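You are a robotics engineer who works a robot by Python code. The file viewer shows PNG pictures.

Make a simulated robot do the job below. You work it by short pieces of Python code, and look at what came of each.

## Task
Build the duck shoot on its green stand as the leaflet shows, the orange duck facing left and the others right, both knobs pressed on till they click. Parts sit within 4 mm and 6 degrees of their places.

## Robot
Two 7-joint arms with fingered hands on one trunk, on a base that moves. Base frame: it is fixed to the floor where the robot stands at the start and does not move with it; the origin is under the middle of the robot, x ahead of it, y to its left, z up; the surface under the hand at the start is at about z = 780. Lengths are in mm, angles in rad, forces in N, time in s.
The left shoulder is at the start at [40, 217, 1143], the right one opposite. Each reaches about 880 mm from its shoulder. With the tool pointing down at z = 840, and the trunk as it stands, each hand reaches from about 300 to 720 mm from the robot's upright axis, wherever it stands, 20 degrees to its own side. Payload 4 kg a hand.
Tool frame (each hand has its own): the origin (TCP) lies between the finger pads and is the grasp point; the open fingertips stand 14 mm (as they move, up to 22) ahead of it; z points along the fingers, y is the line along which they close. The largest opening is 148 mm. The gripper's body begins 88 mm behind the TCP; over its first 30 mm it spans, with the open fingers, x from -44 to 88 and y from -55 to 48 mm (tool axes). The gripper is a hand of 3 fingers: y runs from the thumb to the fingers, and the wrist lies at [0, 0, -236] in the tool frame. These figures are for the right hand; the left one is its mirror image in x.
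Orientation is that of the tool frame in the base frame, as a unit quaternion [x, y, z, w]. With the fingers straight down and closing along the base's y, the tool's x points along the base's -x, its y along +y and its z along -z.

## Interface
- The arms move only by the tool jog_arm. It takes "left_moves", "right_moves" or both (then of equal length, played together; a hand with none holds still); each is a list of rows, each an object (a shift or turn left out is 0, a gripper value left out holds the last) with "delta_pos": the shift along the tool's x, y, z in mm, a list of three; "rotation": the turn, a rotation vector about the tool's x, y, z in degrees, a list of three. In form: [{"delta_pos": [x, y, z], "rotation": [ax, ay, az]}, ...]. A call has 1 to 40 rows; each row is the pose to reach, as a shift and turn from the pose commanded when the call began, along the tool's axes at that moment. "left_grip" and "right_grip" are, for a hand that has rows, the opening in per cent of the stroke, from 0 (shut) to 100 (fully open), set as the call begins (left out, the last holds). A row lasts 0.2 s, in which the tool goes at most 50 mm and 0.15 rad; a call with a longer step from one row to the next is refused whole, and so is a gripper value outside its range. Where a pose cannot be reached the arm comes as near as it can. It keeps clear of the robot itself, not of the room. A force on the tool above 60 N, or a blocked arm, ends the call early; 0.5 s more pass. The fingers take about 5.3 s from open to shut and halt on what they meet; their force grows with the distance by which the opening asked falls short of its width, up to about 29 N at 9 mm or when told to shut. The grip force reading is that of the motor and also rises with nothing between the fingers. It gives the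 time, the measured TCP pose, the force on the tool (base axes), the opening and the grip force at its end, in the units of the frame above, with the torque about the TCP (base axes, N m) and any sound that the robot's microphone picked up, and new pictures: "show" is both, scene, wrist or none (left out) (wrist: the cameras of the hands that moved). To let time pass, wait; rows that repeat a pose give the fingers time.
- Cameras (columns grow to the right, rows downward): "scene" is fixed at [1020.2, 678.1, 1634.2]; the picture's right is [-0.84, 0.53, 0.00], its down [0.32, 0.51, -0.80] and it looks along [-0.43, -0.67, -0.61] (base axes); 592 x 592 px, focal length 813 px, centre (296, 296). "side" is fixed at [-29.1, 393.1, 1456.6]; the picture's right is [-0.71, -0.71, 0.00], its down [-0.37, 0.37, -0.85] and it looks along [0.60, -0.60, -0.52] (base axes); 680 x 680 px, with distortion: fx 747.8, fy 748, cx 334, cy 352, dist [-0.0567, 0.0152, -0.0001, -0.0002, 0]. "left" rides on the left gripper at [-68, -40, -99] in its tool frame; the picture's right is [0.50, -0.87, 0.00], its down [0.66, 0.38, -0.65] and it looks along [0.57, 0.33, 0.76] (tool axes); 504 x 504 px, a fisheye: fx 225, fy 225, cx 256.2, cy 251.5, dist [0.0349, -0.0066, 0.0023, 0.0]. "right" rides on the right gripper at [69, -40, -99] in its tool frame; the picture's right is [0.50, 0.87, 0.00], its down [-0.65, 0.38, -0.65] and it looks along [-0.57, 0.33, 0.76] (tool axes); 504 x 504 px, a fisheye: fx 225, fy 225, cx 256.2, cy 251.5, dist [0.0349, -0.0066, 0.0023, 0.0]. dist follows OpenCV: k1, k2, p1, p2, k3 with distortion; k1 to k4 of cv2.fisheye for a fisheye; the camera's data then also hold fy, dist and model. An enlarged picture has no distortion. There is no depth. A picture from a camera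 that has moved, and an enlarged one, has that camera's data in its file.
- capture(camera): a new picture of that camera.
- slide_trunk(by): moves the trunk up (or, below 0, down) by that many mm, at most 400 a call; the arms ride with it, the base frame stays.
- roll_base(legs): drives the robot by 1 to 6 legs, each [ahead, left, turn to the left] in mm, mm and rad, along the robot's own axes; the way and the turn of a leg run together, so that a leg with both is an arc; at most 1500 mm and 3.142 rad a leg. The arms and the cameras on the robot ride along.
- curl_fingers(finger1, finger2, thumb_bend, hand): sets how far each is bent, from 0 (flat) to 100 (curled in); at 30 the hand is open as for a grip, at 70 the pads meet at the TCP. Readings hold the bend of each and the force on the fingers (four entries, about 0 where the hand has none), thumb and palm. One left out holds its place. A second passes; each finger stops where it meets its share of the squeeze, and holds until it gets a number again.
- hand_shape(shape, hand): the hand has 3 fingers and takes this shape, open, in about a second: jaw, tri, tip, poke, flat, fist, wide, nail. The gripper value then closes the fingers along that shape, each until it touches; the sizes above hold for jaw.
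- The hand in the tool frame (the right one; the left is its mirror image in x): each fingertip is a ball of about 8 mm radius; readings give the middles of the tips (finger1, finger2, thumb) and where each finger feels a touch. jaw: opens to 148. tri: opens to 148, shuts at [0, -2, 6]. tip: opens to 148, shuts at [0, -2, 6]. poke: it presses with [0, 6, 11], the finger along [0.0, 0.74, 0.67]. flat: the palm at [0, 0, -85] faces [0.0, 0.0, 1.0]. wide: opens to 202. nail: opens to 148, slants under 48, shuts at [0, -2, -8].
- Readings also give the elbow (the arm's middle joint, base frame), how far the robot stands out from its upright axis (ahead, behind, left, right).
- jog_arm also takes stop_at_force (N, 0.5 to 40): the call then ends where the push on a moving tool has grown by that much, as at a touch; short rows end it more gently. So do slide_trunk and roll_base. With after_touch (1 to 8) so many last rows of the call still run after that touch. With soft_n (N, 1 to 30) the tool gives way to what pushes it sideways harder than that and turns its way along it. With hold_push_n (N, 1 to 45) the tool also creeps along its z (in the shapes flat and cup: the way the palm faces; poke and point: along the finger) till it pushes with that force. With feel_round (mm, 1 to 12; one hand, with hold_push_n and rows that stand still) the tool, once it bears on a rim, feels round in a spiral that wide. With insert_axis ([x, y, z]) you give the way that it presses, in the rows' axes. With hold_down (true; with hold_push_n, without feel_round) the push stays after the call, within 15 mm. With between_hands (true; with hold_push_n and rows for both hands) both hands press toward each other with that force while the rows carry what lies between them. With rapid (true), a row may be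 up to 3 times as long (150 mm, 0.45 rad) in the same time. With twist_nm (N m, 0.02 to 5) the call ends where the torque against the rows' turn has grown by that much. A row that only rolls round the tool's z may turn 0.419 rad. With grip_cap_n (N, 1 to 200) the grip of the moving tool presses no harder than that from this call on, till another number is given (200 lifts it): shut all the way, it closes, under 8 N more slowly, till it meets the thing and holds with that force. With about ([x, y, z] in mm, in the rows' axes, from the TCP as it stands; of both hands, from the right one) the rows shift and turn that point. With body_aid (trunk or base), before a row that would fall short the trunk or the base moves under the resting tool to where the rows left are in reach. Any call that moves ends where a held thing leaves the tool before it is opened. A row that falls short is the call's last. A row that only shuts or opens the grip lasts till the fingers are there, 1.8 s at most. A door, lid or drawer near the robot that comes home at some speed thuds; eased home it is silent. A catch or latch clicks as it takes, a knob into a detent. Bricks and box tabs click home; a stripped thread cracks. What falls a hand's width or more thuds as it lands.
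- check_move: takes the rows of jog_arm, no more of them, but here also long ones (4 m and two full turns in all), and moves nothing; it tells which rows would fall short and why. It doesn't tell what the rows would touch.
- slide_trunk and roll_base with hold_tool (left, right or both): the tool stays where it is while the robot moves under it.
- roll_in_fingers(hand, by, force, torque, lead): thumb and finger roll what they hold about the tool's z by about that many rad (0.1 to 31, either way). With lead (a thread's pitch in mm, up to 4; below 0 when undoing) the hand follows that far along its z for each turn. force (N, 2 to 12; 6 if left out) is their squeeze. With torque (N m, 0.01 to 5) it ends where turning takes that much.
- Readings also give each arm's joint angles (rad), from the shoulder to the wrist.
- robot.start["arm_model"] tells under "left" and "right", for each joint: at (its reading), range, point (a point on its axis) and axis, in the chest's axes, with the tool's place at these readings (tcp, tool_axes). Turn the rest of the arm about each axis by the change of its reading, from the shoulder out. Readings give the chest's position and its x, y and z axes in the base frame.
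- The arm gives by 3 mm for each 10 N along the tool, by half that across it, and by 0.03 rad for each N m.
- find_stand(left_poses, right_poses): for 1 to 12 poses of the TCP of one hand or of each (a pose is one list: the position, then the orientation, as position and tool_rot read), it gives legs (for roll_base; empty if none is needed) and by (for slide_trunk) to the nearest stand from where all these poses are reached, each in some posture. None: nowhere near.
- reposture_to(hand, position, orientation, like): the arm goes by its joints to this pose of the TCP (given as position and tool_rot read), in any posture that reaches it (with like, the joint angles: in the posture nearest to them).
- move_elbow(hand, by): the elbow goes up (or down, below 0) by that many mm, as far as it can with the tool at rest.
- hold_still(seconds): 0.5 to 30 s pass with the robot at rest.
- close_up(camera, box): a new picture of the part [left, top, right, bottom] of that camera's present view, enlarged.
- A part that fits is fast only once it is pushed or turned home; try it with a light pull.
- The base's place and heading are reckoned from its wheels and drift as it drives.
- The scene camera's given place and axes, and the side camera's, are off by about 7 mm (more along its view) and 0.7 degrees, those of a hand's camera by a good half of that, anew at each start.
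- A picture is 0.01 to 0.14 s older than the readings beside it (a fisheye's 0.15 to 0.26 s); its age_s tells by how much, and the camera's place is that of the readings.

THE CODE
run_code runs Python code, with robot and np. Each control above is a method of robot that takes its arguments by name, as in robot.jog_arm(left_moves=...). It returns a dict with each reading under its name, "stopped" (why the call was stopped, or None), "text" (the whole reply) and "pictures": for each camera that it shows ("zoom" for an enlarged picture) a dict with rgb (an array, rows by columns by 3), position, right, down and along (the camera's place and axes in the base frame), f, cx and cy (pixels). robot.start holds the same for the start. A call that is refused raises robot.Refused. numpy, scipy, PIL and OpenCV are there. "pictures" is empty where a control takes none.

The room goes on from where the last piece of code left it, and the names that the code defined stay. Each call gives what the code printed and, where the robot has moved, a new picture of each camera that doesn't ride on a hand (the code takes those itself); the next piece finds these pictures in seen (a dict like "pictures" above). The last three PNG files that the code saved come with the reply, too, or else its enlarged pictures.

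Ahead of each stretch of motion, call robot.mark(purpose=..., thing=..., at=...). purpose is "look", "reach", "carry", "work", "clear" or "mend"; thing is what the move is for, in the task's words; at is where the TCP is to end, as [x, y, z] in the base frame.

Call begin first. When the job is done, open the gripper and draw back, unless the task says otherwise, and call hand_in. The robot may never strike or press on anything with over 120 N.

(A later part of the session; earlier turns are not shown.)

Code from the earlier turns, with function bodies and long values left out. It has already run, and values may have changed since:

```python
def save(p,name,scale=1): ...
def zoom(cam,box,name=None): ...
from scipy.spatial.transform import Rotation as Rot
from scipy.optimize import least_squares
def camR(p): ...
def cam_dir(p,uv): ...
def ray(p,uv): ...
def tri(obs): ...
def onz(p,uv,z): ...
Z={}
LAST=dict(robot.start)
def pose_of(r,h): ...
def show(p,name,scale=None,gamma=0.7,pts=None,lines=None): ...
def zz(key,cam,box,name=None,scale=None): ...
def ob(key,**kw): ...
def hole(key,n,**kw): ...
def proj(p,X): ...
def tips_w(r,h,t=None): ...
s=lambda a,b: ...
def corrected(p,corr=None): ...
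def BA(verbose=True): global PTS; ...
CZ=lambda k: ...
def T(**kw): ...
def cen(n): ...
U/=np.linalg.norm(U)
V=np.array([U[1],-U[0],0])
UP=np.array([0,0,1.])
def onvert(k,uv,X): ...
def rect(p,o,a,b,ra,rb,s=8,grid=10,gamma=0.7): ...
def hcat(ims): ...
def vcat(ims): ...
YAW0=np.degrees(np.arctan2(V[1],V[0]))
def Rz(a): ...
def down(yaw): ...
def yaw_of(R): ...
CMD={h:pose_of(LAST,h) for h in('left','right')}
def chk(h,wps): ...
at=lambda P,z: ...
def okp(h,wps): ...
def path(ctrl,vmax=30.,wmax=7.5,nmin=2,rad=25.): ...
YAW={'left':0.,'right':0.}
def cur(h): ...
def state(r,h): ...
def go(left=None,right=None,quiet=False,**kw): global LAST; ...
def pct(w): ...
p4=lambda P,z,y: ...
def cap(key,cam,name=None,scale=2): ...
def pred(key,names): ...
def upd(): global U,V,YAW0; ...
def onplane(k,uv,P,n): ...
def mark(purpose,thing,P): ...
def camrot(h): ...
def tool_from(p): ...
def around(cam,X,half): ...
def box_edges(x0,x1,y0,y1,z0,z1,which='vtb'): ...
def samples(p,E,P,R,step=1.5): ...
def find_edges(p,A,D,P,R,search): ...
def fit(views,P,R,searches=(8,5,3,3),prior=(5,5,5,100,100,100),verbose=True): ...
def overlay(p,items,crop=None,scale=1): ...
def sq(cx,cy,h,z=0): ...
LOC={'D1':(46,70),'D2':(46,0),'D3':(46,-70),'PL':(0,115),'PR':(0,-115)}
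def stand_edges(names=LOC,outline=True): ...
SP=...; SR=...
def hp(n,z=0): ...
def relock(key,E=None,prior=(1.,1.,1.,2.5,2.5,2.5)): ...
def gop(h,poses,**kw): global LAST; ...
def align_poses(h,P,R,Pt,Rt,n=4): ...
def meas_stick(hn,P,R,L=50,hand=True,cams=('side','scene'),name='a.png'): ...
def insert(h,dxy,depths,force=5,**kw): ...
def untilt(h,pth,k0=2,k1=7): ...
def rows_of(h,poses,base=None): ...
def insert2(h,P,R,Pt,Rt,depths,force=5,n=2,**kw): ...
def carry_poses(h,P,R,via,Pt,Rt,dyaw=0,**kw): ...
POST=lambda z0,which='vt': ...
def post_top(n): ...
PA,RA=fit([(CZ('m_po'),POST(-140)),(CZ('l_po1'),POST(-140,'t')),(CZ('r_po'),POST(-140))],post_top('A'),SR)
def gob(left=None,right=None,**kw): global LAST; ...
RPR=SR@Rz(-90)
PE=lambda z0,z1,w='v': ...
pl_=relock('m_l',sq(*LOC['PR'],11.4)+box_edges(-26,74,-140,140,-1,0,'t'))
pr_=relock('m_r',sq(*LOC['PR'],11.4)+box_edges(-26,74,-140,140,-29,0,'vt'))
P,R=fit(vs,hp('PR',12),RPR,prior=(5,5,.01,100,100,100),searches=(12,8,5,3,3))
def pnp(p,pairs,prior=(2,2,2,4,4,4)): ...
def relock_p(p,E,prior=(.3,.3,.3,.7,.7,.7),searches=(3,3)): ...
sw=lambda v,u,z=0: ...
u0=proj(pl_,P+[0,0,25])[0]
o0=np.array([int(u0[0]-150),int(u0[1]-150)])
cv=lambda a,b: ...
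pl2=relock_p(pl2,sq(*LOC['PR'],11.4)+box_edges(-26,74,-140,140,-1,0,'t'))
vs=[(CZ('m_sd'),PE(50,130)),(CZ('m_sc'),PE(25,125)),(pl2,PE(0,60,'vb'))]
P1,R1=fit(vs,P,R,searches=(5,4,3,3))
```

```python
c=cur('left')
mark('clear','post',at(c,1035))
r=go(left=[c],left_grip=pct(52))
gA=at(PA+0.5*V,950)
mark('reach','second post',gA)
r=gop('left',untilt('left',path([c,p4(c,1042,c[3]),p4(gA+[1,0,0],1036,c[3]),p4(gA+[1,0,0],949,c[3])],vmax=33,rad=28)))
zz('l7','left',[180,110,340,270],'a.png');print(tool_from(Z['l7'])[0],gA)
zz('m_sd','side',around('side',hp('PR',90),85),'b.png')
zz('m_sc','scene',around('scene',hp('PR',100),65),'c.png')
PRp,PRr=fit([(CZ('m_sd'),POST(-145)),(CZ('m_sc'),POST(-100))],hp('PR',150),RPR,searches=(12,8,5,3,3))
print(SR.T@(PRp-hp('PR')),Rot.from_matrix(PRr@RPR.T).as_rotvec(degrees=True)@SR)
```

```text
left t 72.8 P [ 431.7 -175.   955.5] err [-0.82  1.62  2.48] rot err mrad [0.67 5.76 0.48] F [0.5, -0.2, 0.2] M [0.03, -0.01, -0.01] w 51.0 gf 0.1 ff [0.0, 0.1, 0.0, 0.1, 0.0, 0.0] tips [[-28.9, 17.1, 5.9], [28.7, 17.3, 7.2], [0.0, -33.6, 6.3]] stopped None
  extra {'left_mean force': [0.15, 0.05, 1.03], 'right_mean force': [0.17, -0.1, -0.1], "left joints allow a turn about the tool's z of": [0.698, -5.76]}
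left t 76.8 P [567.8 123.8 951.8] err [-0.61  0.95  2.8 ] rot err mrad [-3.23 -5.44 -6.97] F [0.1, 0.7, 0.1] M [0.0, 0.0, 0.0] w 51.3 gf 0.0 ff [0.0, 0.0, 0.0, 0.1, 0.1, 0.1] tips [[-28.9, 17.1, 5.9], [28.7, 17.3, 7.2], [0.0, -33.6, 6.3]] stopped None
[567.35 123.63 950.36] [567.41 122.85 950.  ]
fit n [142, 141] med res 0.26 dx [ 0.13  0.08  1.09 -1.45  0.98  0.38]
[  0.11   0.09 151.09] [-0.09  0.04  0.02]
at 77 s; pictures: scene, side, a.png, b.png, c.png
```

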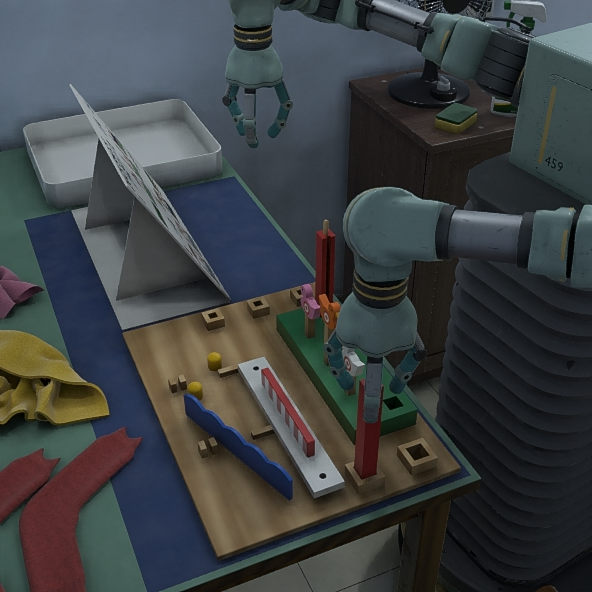

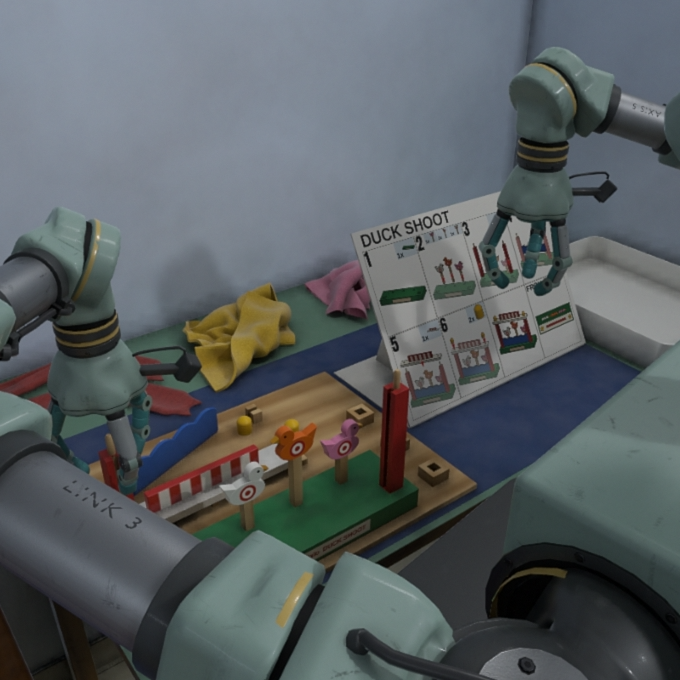

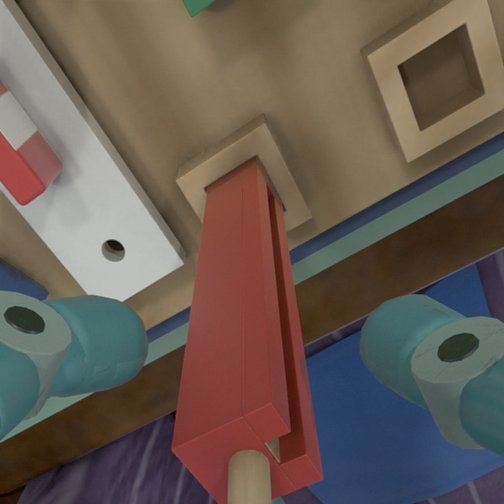

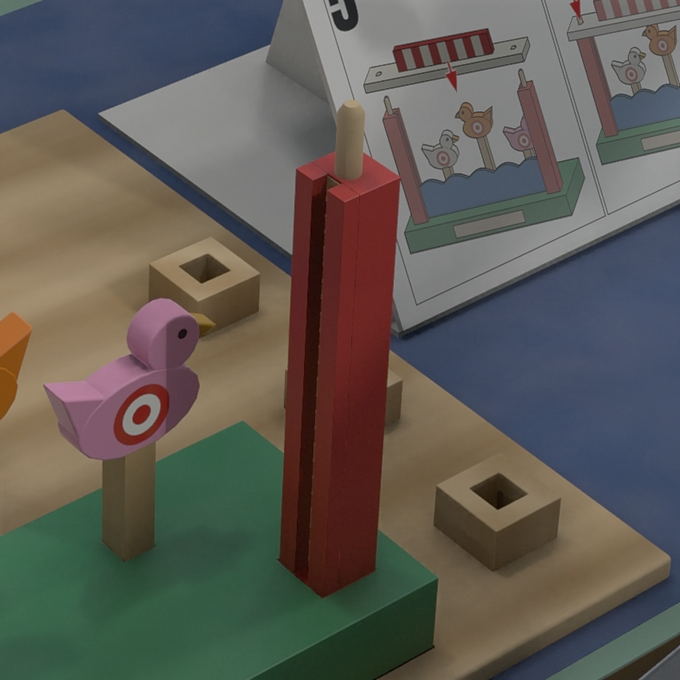

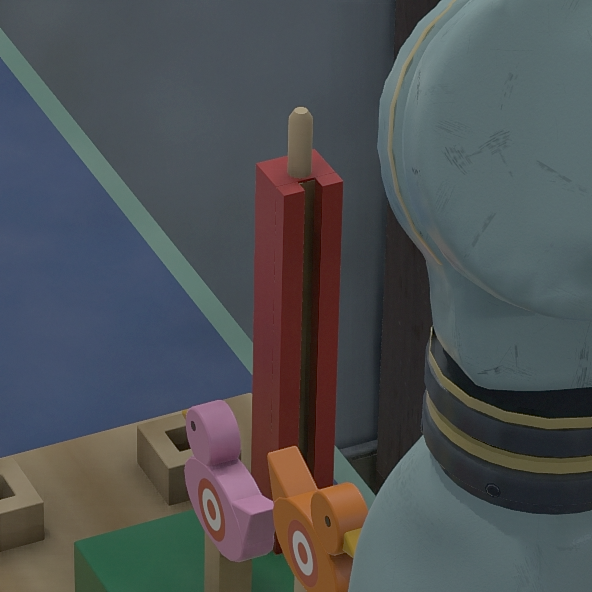

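```python
r=go(left=[cur('left')],left_grip=0,grip_cap_n=14)
assert r['left_grip_force']>10 and min(r['left_finger forces'][:2])>4
mark('carry','second post',at(hp('PL'),955))
c=cur('left')
r=go(left=[c+[0,0,dz,0] for dz in(3,7,12,17,22,27,32)],stop_at_force=6)
zz('m_l','left',[180,130,340,290],'a.png')
zz('m_sd','side',around('side',PA-[0,0,10],70),'b.png')
zz('m_sc','scene',around('scene',PA-[0,0,45],75),'c.png')
```

```text
left t 79.0 P [567.8 123.2 950.7] err [-0.61  0.35  1.7 ] rot err mrad [-3.23 -5.44 -6.97] F [0.2, 0.0, 0.3] M [0.0, -0.02, 0.04] w 20.9 gf 14.1 ff [11.2, 11.2, 0.0, 0.0, 9.9, 0.1] tips [[-16.6, 8.7, 5.2], [15.8, 7.6, 4.8], [0.1, -14.3, 3.9]] stopped None
  extra {'left_mean force': [0.09, -0.06, -0.02], 'left_touch': [[-11.0, 8.4, 5.0], [10.9, 7.2, 5.7], [-0.2, -8.7, 5.1]], 'right_mean force': [0.08, 0.02, 0.03], "left joints allow a turn about the tool's z of": [0.0, -6.283]}
left t 80.9 P [568.1 123.6 981.8] err [-0.31  0.75  0.8 ] rot err mrad [-3.23 -5.44 -4.15] F [0.5, -0.2, -0.7] M [0.0, 0.02, -0.01] w 20.2 gf 13.9 ff [12.7, 12.5, 0.1, 0.0, 8.9, 0.0] tips [[-16.0, 8.7, 5.0], [15.8, 7.6, 4.8], [0.4, -13.0, 3.7]] stopped None
  extra {'left_touch': [[-10.9, 8.8, 4.8], [10.9, 9.1, 4.7], [0.6, -7.8, 4.0]], "left joints allow a turn about the tool's z of": [0.0, -6.283]}
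at 81 s; pictures: scene, side, a.png, b.png, c.png
```

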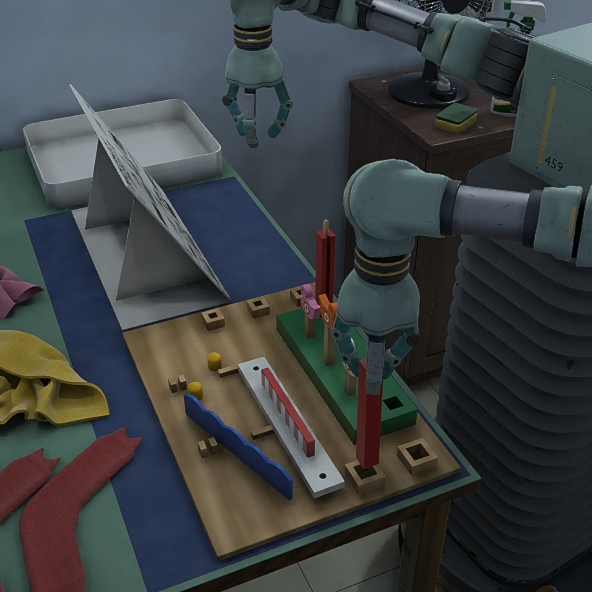

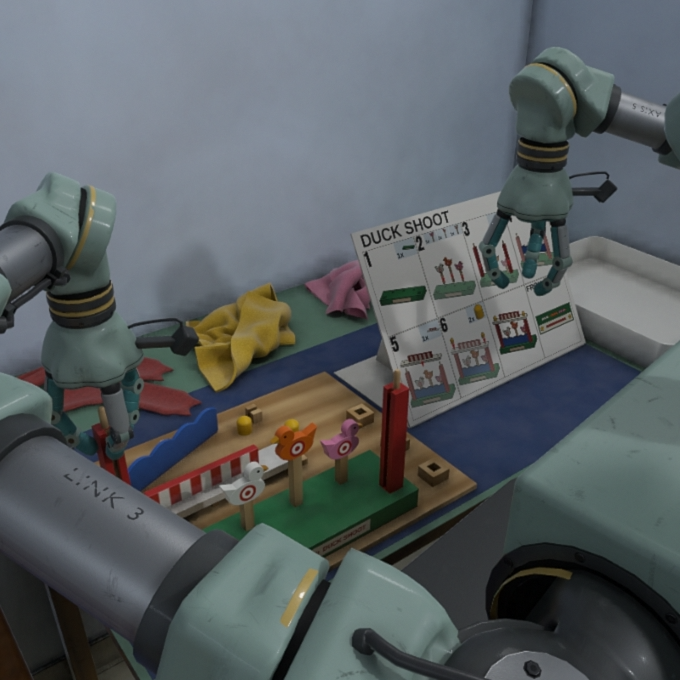

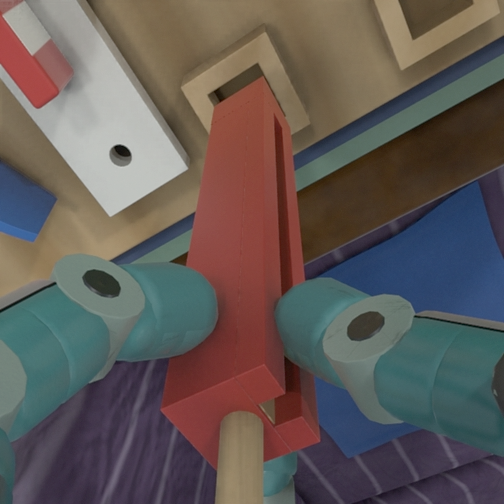

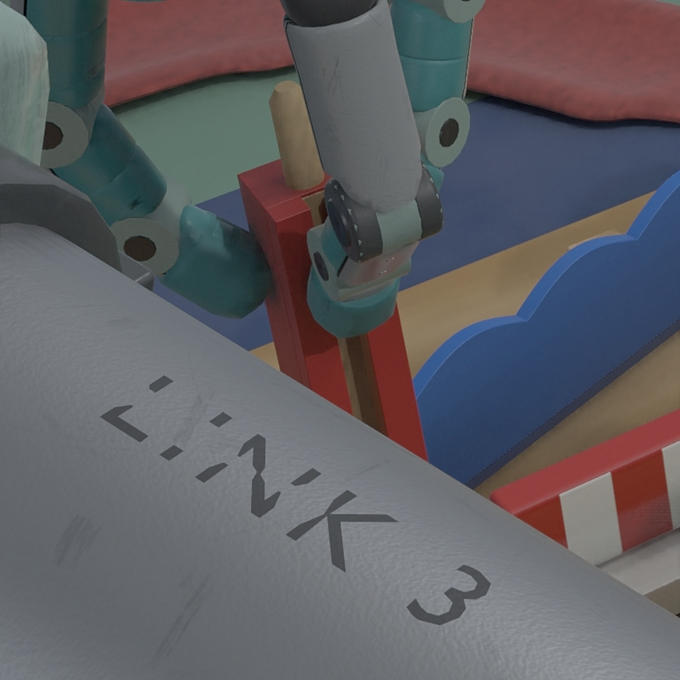

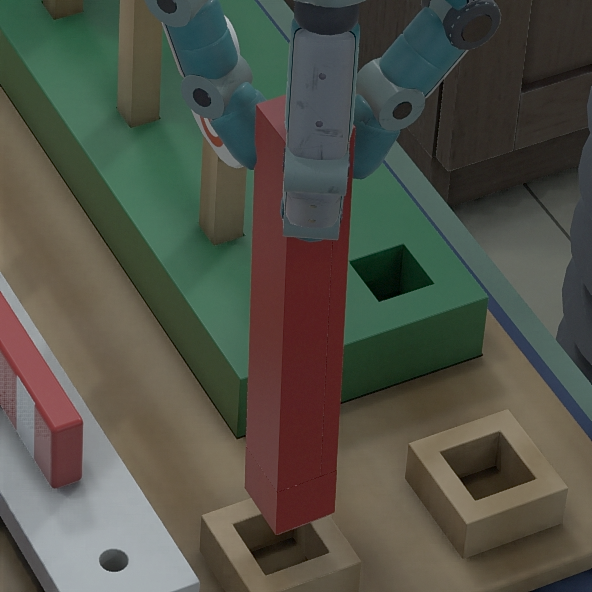

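```python
vs=[(CZ('m_sc'),PE(0,120,'vb')),(CZ('m_sd'),PE(100,172,'vt'))]
P,R=fit(vs,at(PA+[-1,0.5,0],825),SR@Rot.from_rotvec([0,1.3,0],degrees=True).as_matrix(),searches=(15,12,8,5,3,3))
print(P,Rot.from_matrix(SR.T@R).as_rotvec(degrees=True))
assert np.linalg.norm(P-at(PA,825))<6 and np.linalg.norm(Rot.from_matrix(SR.T@R).as_rotvec(degrees=True))<4
RPL=SR@Rz(90)
ps=carry_poses('left',P,R,[p4(P,848,0.05),p4(hp('PL')+40*U+15*V,848,0.75),p4(hp('PL'),846,1)],hp('PL',12),RPL,dyaw=90,vmax=26,rad=[20,35,15])
YAW['left']=YAW0
r=gop('left',ps)
zz('m_sd','side',around('side',hp('PL',75),80));zz('m_sc','scene',around('scene',hp('PL',70),65));zz('m_l','left',[190,100,330,240])
vs=[(CZ('m_sc'),PE(0,120,'vb')),(CZ('m_sd'),PE(60,125,'v'))]
P,R=fit(vs,hp('PL',12),RPL,searches=(15,12,8,5,3,3))
print(SR.T@(P-hp('PL')),Rot.from_matrix(R@RPL.T).as_rotvec(degrees=True)@SR)
hcat([overlay(p,[(E,P,R),(stand_edges(),SP,SR)]) for p,E in vs+[(CZ('m_l'),PE(0,60,'vb'))]]).save('a.png')
```

```text
fit n [118, 99] med res 0.26 dx [-1.01  0.24  0.98 -1.08  5.45 -5.24]
[564.91 123.66 825.98] [-0.1  1.6 -0.3]
left t 84.6 P [467.4  52.1 988.2] err [0.39 1.35 1.29] rot err mrad [ 4.04 -0.05 -0.35] F [-0.2, 0.0, -0.7] M [-0.02, 0.0, -0.01] w 20.2 gf 14.0 ff [14.5, 14.4, 0.0, 0.0, 6.6, 0.0] tips [[-16.0, 8.7, 5.0], [15.8, 9.4, 5.5], [0.4, -13.0, 3.7]] stopped None
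  extra {'left_touch': [[-12.1, 8.5, 5.3], [11.4, 8.8, 4.3], [-0.1, -7.8, 4.0]]}
fit n [118, 89] med res 0.24 dx [-0.68  1.61  0.6  -7.43  4.96 -2.16]
[-0.9  1.5 12.6] [-0.46  0.22 -0.12]
at 85 s; pictures: scene, side, a.png
```

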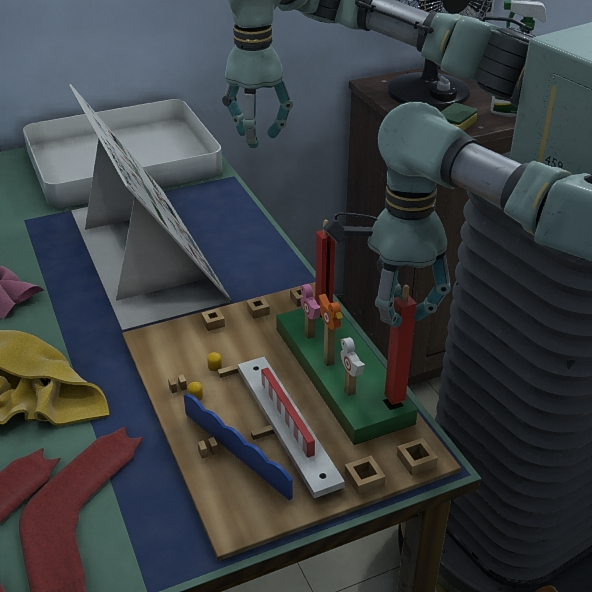

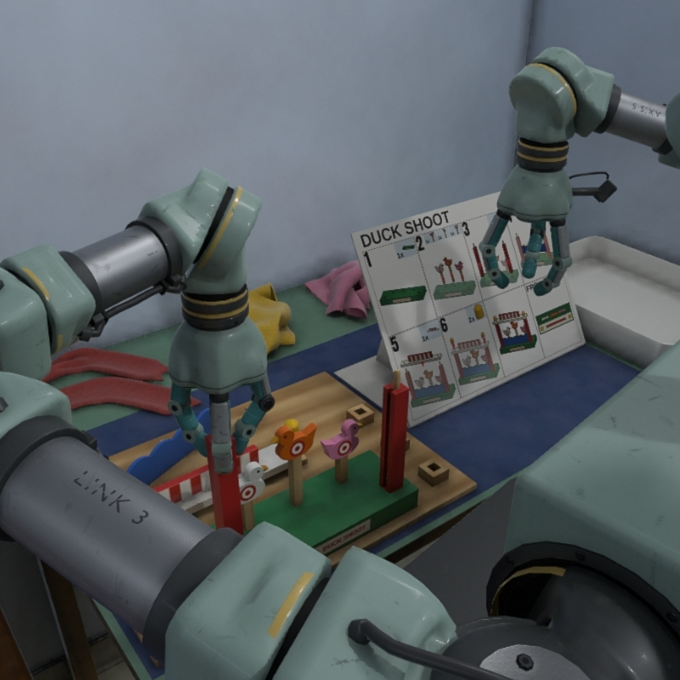

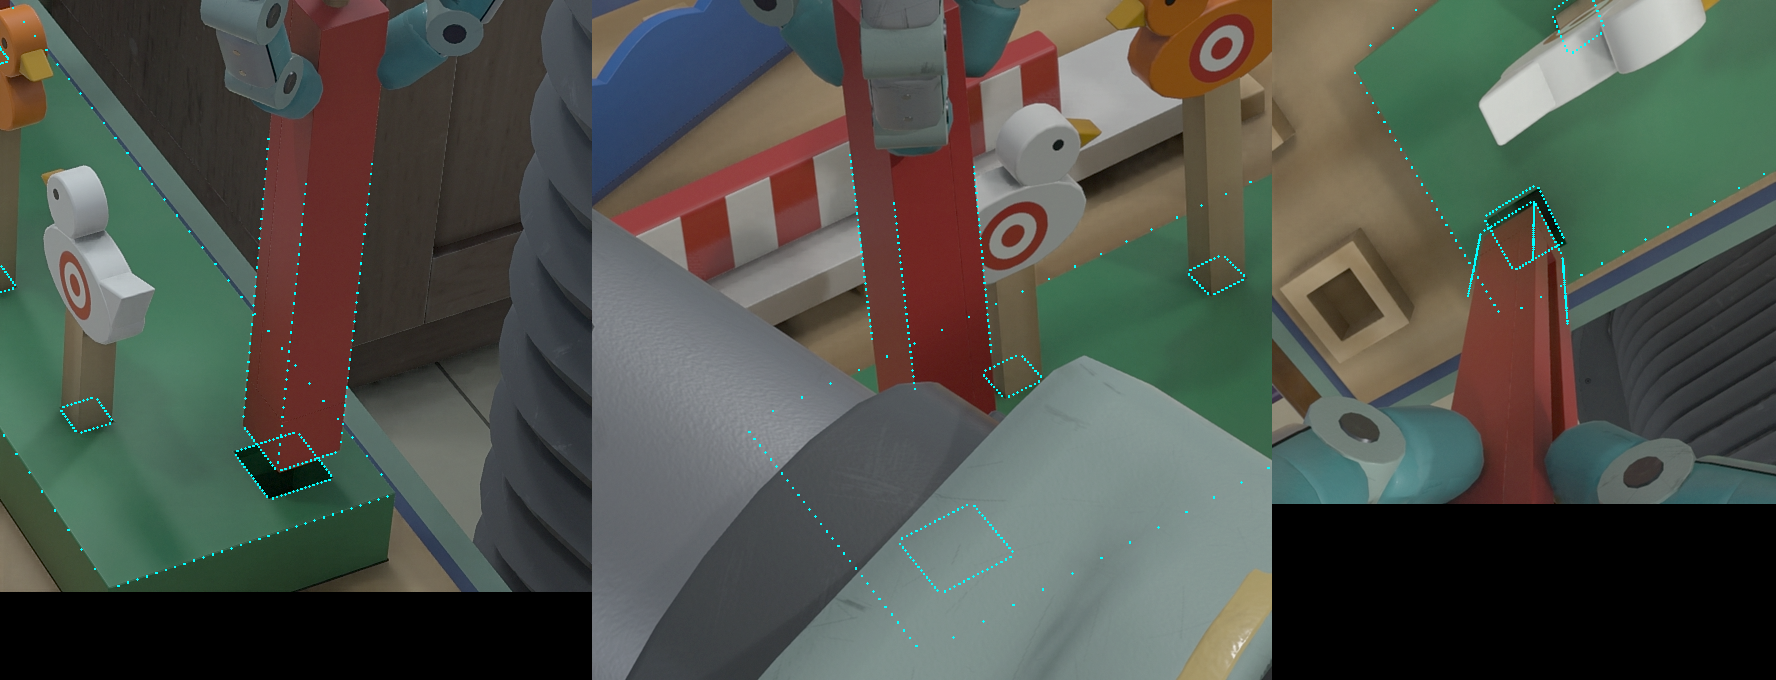

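```python
r=insert2('left',P,R,hp('PL',6),RPL,[2,4,6,9,13,17,21,25,28,30,32,33],force=5)
zz('m_sc','scene',around('scene',hp('PL',70),65),'b.png')
WR=T(sc_w1=(107,290),sd_w1=(121,133))[0];WL=T(sc_w2=(268,418),sd_lh=(395/1.5,625/1.5))[0];WLb=T(sc_w2=(252,427),sd_lh=(383/1.5,617/1.5))[0]
print(WR,WL,WLb,np.linalg.norm(WL-WR))
wu=WL-WR;wu[2]=0;wu/=np.linalg.norm(wu);wv=np.array([wu[1],-wu[0],0]);WY=np.degrees(np.arctan2(wv[1],wv[0]));print(WY,(WLb-WL)@wv)
WC=at((WL+WR)/2+2.5*wv,790)
zz('sc_wave2','scene',[170,370,310,510])
vcat([rect(CZ('sc_wave2'),WC+2.5*wv,-wu,UP,(-120,120),(-8,62),6),rect(CZ('sd_lh'),WC-2.5*wv,-wu,UP,(-120,120),(-8,62),6)]).save('a.png')
rect(CZ('l_po1'),PA,-U,V,(-16,16),(-16,16),20,grid=2).save('c.png')
```

```text
left t 86.5 P [466.7  51.  978.3] err [-0.23  3.01 31.01] rot err mrad [ 4.32  0.38 -2.55] F [-0.3, -0.8, 0.7] M [-0.01, 0.05, -0.01] w 20.0 gf 14.4 ff [15.9, 15.9, 0.0, 0.1, 5.3, 0.0] tips [[-16.0, 8.7, 5.0], [15.8, 9.4, 5.5], [0.3, -13.0, 4.4]] stopped stopped in row 7 (left hand): the force on the tool changed by as much as was asked; the commanded pose now lies on the row's line, as far along as the tool got
  extra {'left_touch': [[-11.6, 9.3, 5.0], [11.1, 9.1, 5.7], [0.3, -7.9, 4.5]], 'stopped in row 7 (left hand)': "the force on the tool changed by as much as was asked; the commanded pose now lies on the row's line, as far along as the tool got"}
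went down 9.900000000000091
[ 711.77 -110.22  832.01] [666.39 101.78 831.86] [670.9  102.37 832.08] 216.79910334029933
12.084482818279108 4.541036818409443
at 87 s; pictures: scene, side, b.png, a.png, c.png
```

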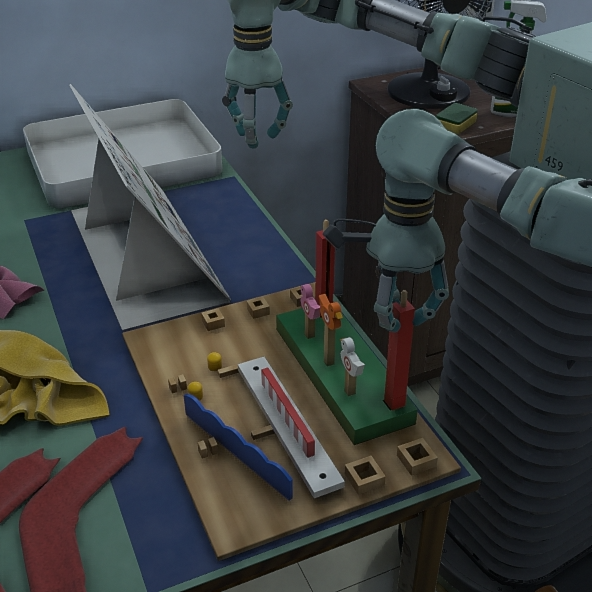

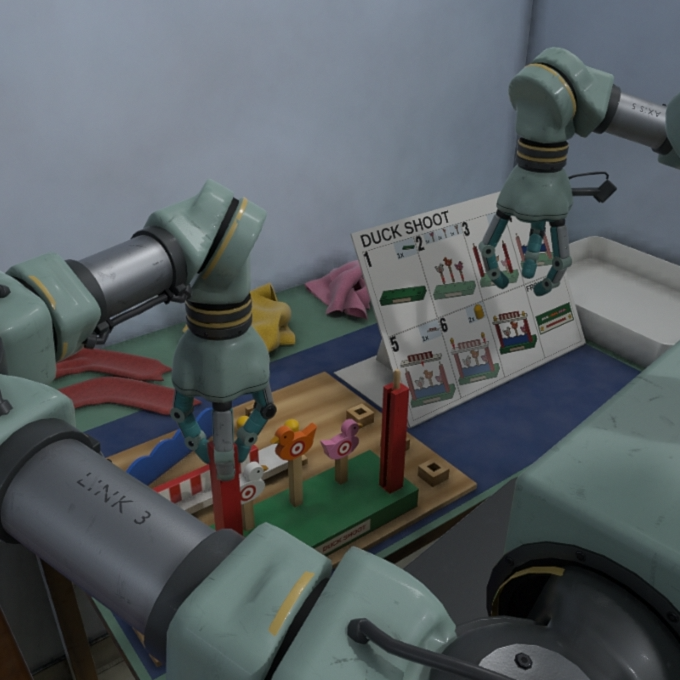

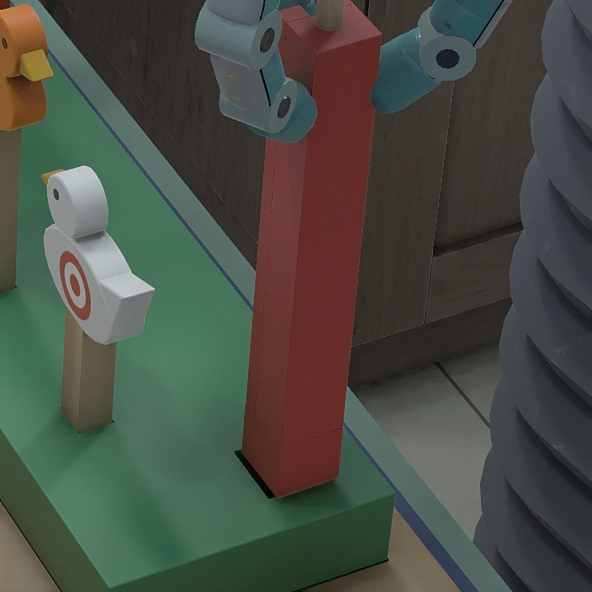

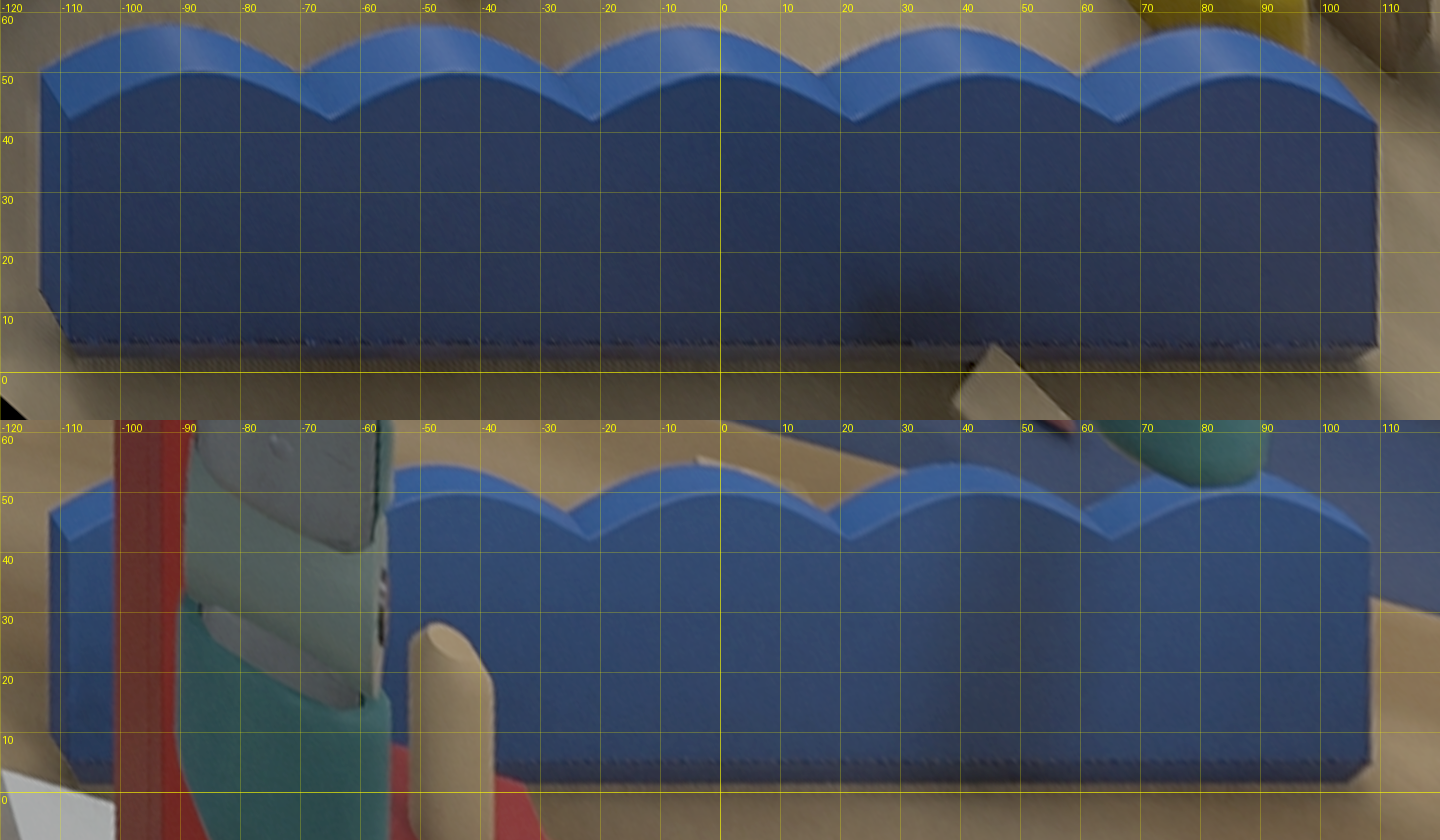

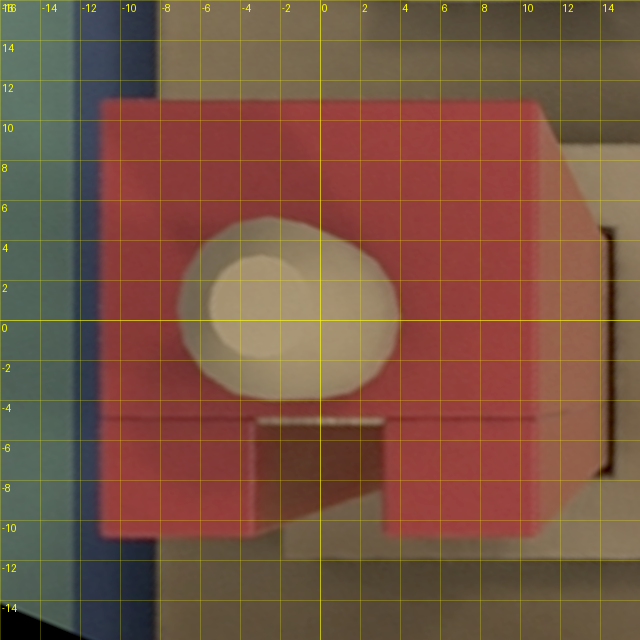

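```python
def meas_postL(P,R,z0=0):
    zz('m_sd','side',around('side',hp('PL',75),80));zz('m_sc','scene',around('scene',hp('PL',60),55));zz('m_l','left',[210,100,310,200])
    pl2=relock_p(CZ('m_l'),sq(*LOC['PL'],11.4)+box_edges(-26,74,-140,140,-1,0,'t'),prior=(.3,.3,.3,.5,.5,.5),searches=(12,8,5,3))
    vs=[(CZ('m_sc'),PE(z0,120,'vb')),(CZ('m_sd'),PE(65,125,'v')),(pl2,PE(z0,60,'vb'))]
    P,R=fit(vs,P,R,searches=(12,8,5,3,3))
    print(SR.T@(P-hp('PL')),Rot.from_matrix(R@RPL.T).as_rotvec(degrees=True)@SR)
    hcat([overlay(p,[(E,P,R),(stand_edges(),SP,SR)]) for p,E in vs]).save('a.png');return P,R
P,R=meas_postL(hp('PL',3)-1.5*V+1.5*U,RPL)
print(CMD['left'][0])
```

```text
fit n [72] med res 0.24 dx [-0.58 -1.6  -0.17 -0.04  0.03 -0.01]
fit n [118, 87, 117] med res 0.26 dx [ 1.25  1.33 -0.58 12.38  1.41  2.08]
[-0.45  2.99  2.42] [0.69 0.18 0.12]
[466.93  47.99 977.01]
at 87 s; pictures: a.png
```

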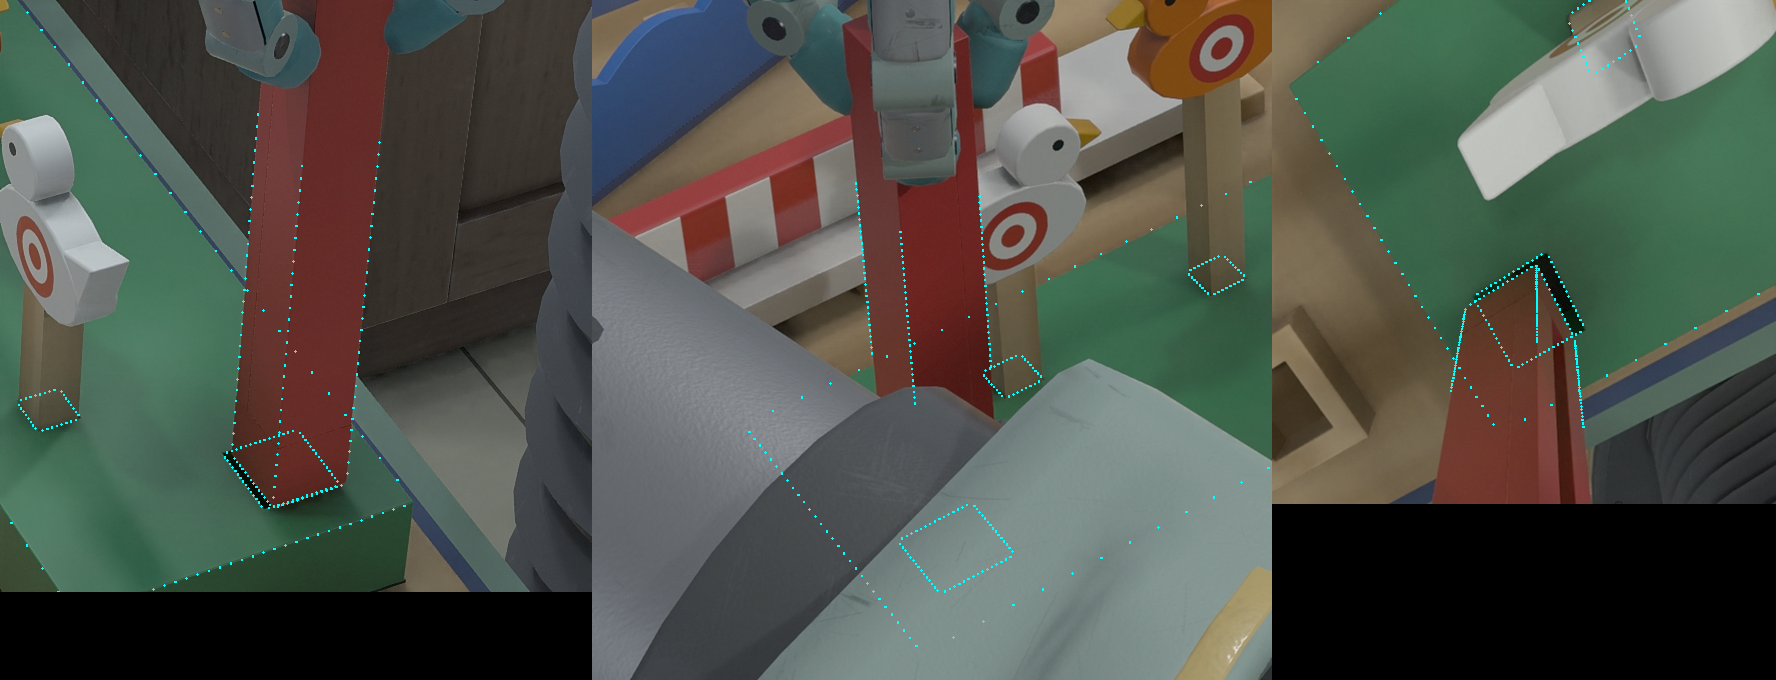

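```python
mark('mend','second post',at(hp('PL'),980))
Rh=Rot.from_rotvec(Rot.from_matrix(R@RPL.T).as_rotvec()*0.5).as_matrix()@RPL
ps=align_poses('left',P,R,hp('PL',5.2),Rh,2);ps[0]=(at(ps[0][0],ps[1][0][2]),ps[0][1])
r=gop('left',ps)
P,R=meas_postL(hp('PL',4.5),RPL)
```

```text
left t 87.1 P [465.7  48.5 982.2] err [-1.13  2.58  2.37] rot err mrad [ 2.36 -0.4   0.56] F [0.5, 0.7, -0.4] M [0.0, -0.03, -0.06] w 20.2 gf 13.8 ff [15.6, 15.4, 0.0, 0.0, 4.8, 0.0] tips [[-16.0, 8.7, 5.0], [15.8, 9.4, 5.5], [0.3, -13.0, 4.4]] stopped None
  extra {'left_touch': [[-10.9, 9.2, 5.2], [11.3, 9.2, 4.7], [-0.3, -8.3, 5.8]]}
fit n [75] med res 0.2 dx [ 0.31 -1.99 -1.63 -0.03 -0.05 -1.54]
fit n [118, 86, 116] med res 0.52 dx [  1.48   4.2    1.17  31.64 -13.2    2.52]
[0.87 4.37 5.67] [ 1.9  -0.49  0.14]
at 87 s; pictures: scene, side, a.png
```

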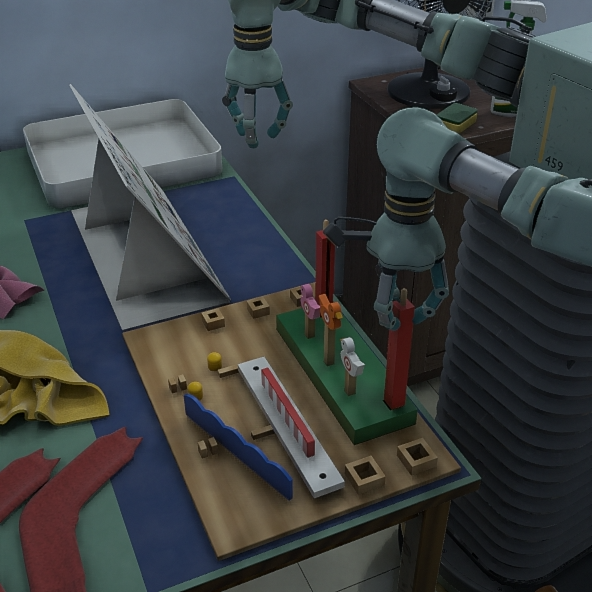

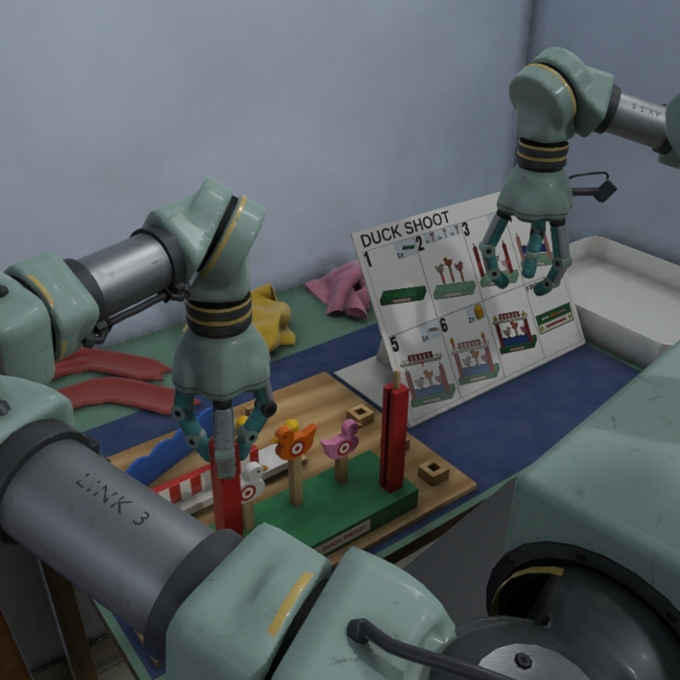

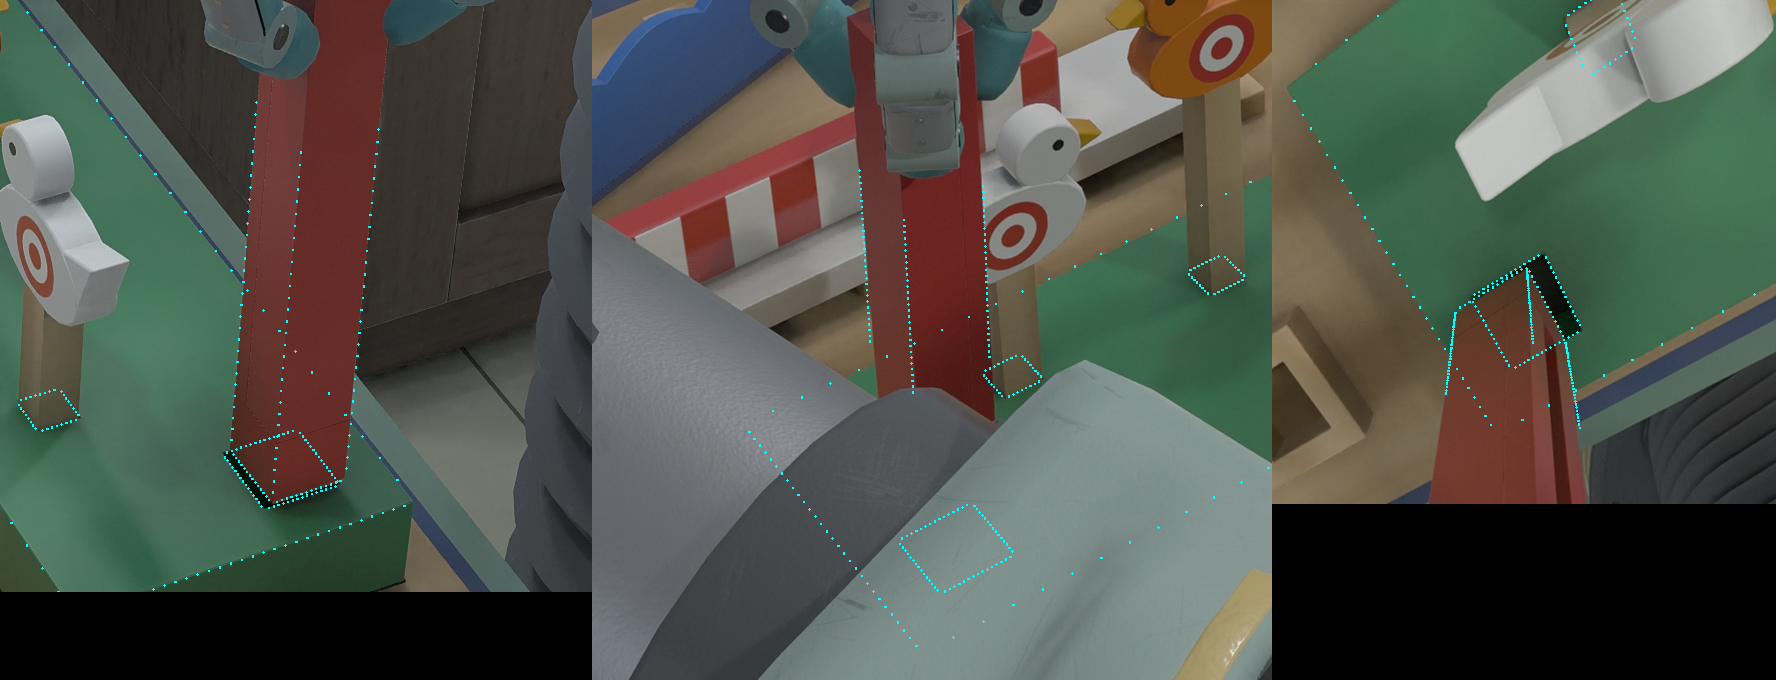

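```python
old=Z['m_l']['rgb'].astype(float)
P,R=meas_postL(hp('PL',4.5)+3*U,Rot.from_rotvec(1.4*V,degrees=True).as_matrix()@RPL)
print([Z[k]['age_s'] for k in('m_l','m_sd','m_sc')],np.abs(Z['m_l']['rgb']-old).mean())
vs=[(CZ('m_sc'),PE(0,120,'vb')),(CZ('m_sd'),PE(65,125,'v'))]
P2,R2=fit(vs,P,R,searches=(8,5,3,3));print(SR.T@(P2-hp('PL')),Rot.from_matrix(R2@RPL.T).as_rotvec(degrees=True)@SR)
zz('tmp','scene',around('scene',hp('PL',10),25));overlay(CZ('tmp'),[(PE(0,30,'vb'),P2,R2)]).save('b.png')
```

```text
fit n [56] med res 0.14 dx [-1.03 -1.56 -2.45 -0.02  0.03  0.01]
fit n [118, 73, 116] med res 0.58 dx [  1.89   1.56   1.49   9.07 -16.99   8.12]
[1.65 4.82 5.99] [ 2.05 -0.88  0.48]
[0.196, 0.108, 0.1] 2.0746317817250355
fit n [118, 85] med res 0.26 dx [ -1.85  -1.77  -2.04 -15.37  16.28 -10.  ]
[0.07 2.8  3.95] [ 1.05 -0.09 -0.1 ]
at 87 s; pictures: a.png, b.png
```

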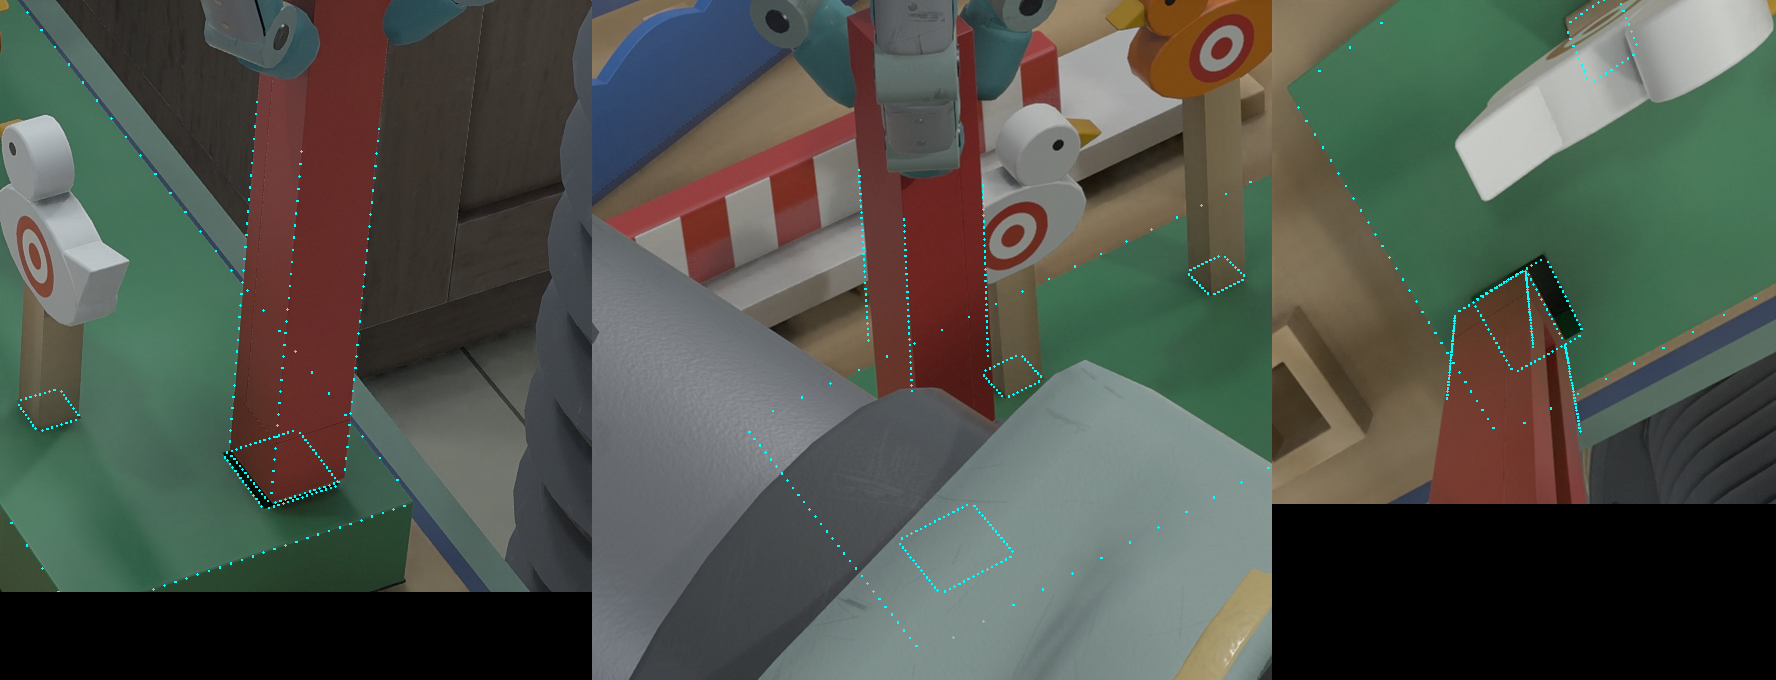

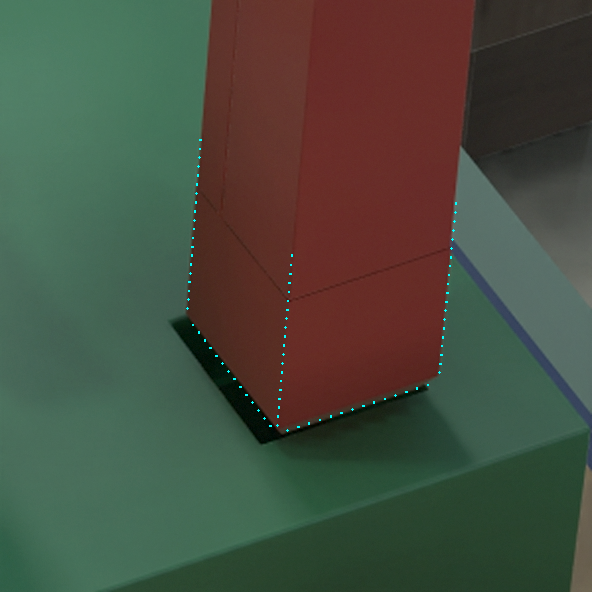

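```python
def settle(h,s=0.5):
    global LAST
    LAST=robot.hold_still(seconds=s);state(LAST,h);print({k:v for k,v in LAST.items() if 'mean' in k})
settle('left')
P,R=meas_postL(P2-1.5*U,R2)
vs=[(CZ('m_sc'),PE(0,120,'vb')),(CZ('m_sd'),PE(65,125,'v'))]
P2,R2=fit(vs,P,R,searches=(8,5,3,3));print(SR.T@(P2-hp('PL')),Rot.from_matrix(R2@RPL.T).as_rotvec(degrees=True)@SR)
```

```text
left t 87.6 P [465.5  48.3 982.5] err [-1.33  2.38  2.67] rot err mrad [-1.63 -0.12  0.55] F [0.6, 0.2, -0.3] M [-0.01, 0.0, 0.0] w 20.2 gf 14.1 ff [15.5, 15.4, 0.0, 0.0, 4.8, 0.0] tips [[-16.0, 8.7, 5.0], [15.8, 9.4, 5.5], [0.3, -13.0, 4.4]] stopped None
{'left_mean force': [-0.03, -0.11, -0.62], 'right_mean force': [-0.01, -0.09, -0.05]}
fit n [56] med res 0.02 dx [-1.21  0.24 -4.03  0.06  0.02 -0.02]
fit n [110, 86, 116] med res 0.49 dx [ 1.    1.07 -1.34 -1.61 -9.29 14.61]
[0.91 2.5  2.6 ] [ 1.03 -0.62  0.74]
fit n [115, 85] med res 0.27 dx [ -0.8   -0.29  -2.84  -1.93   6.84 -13.58]
[ 0.16  2.1  -0.24] [ 0.87 -0.26 -0.04]
at 88 s; pictures: scene, side, a.png
```

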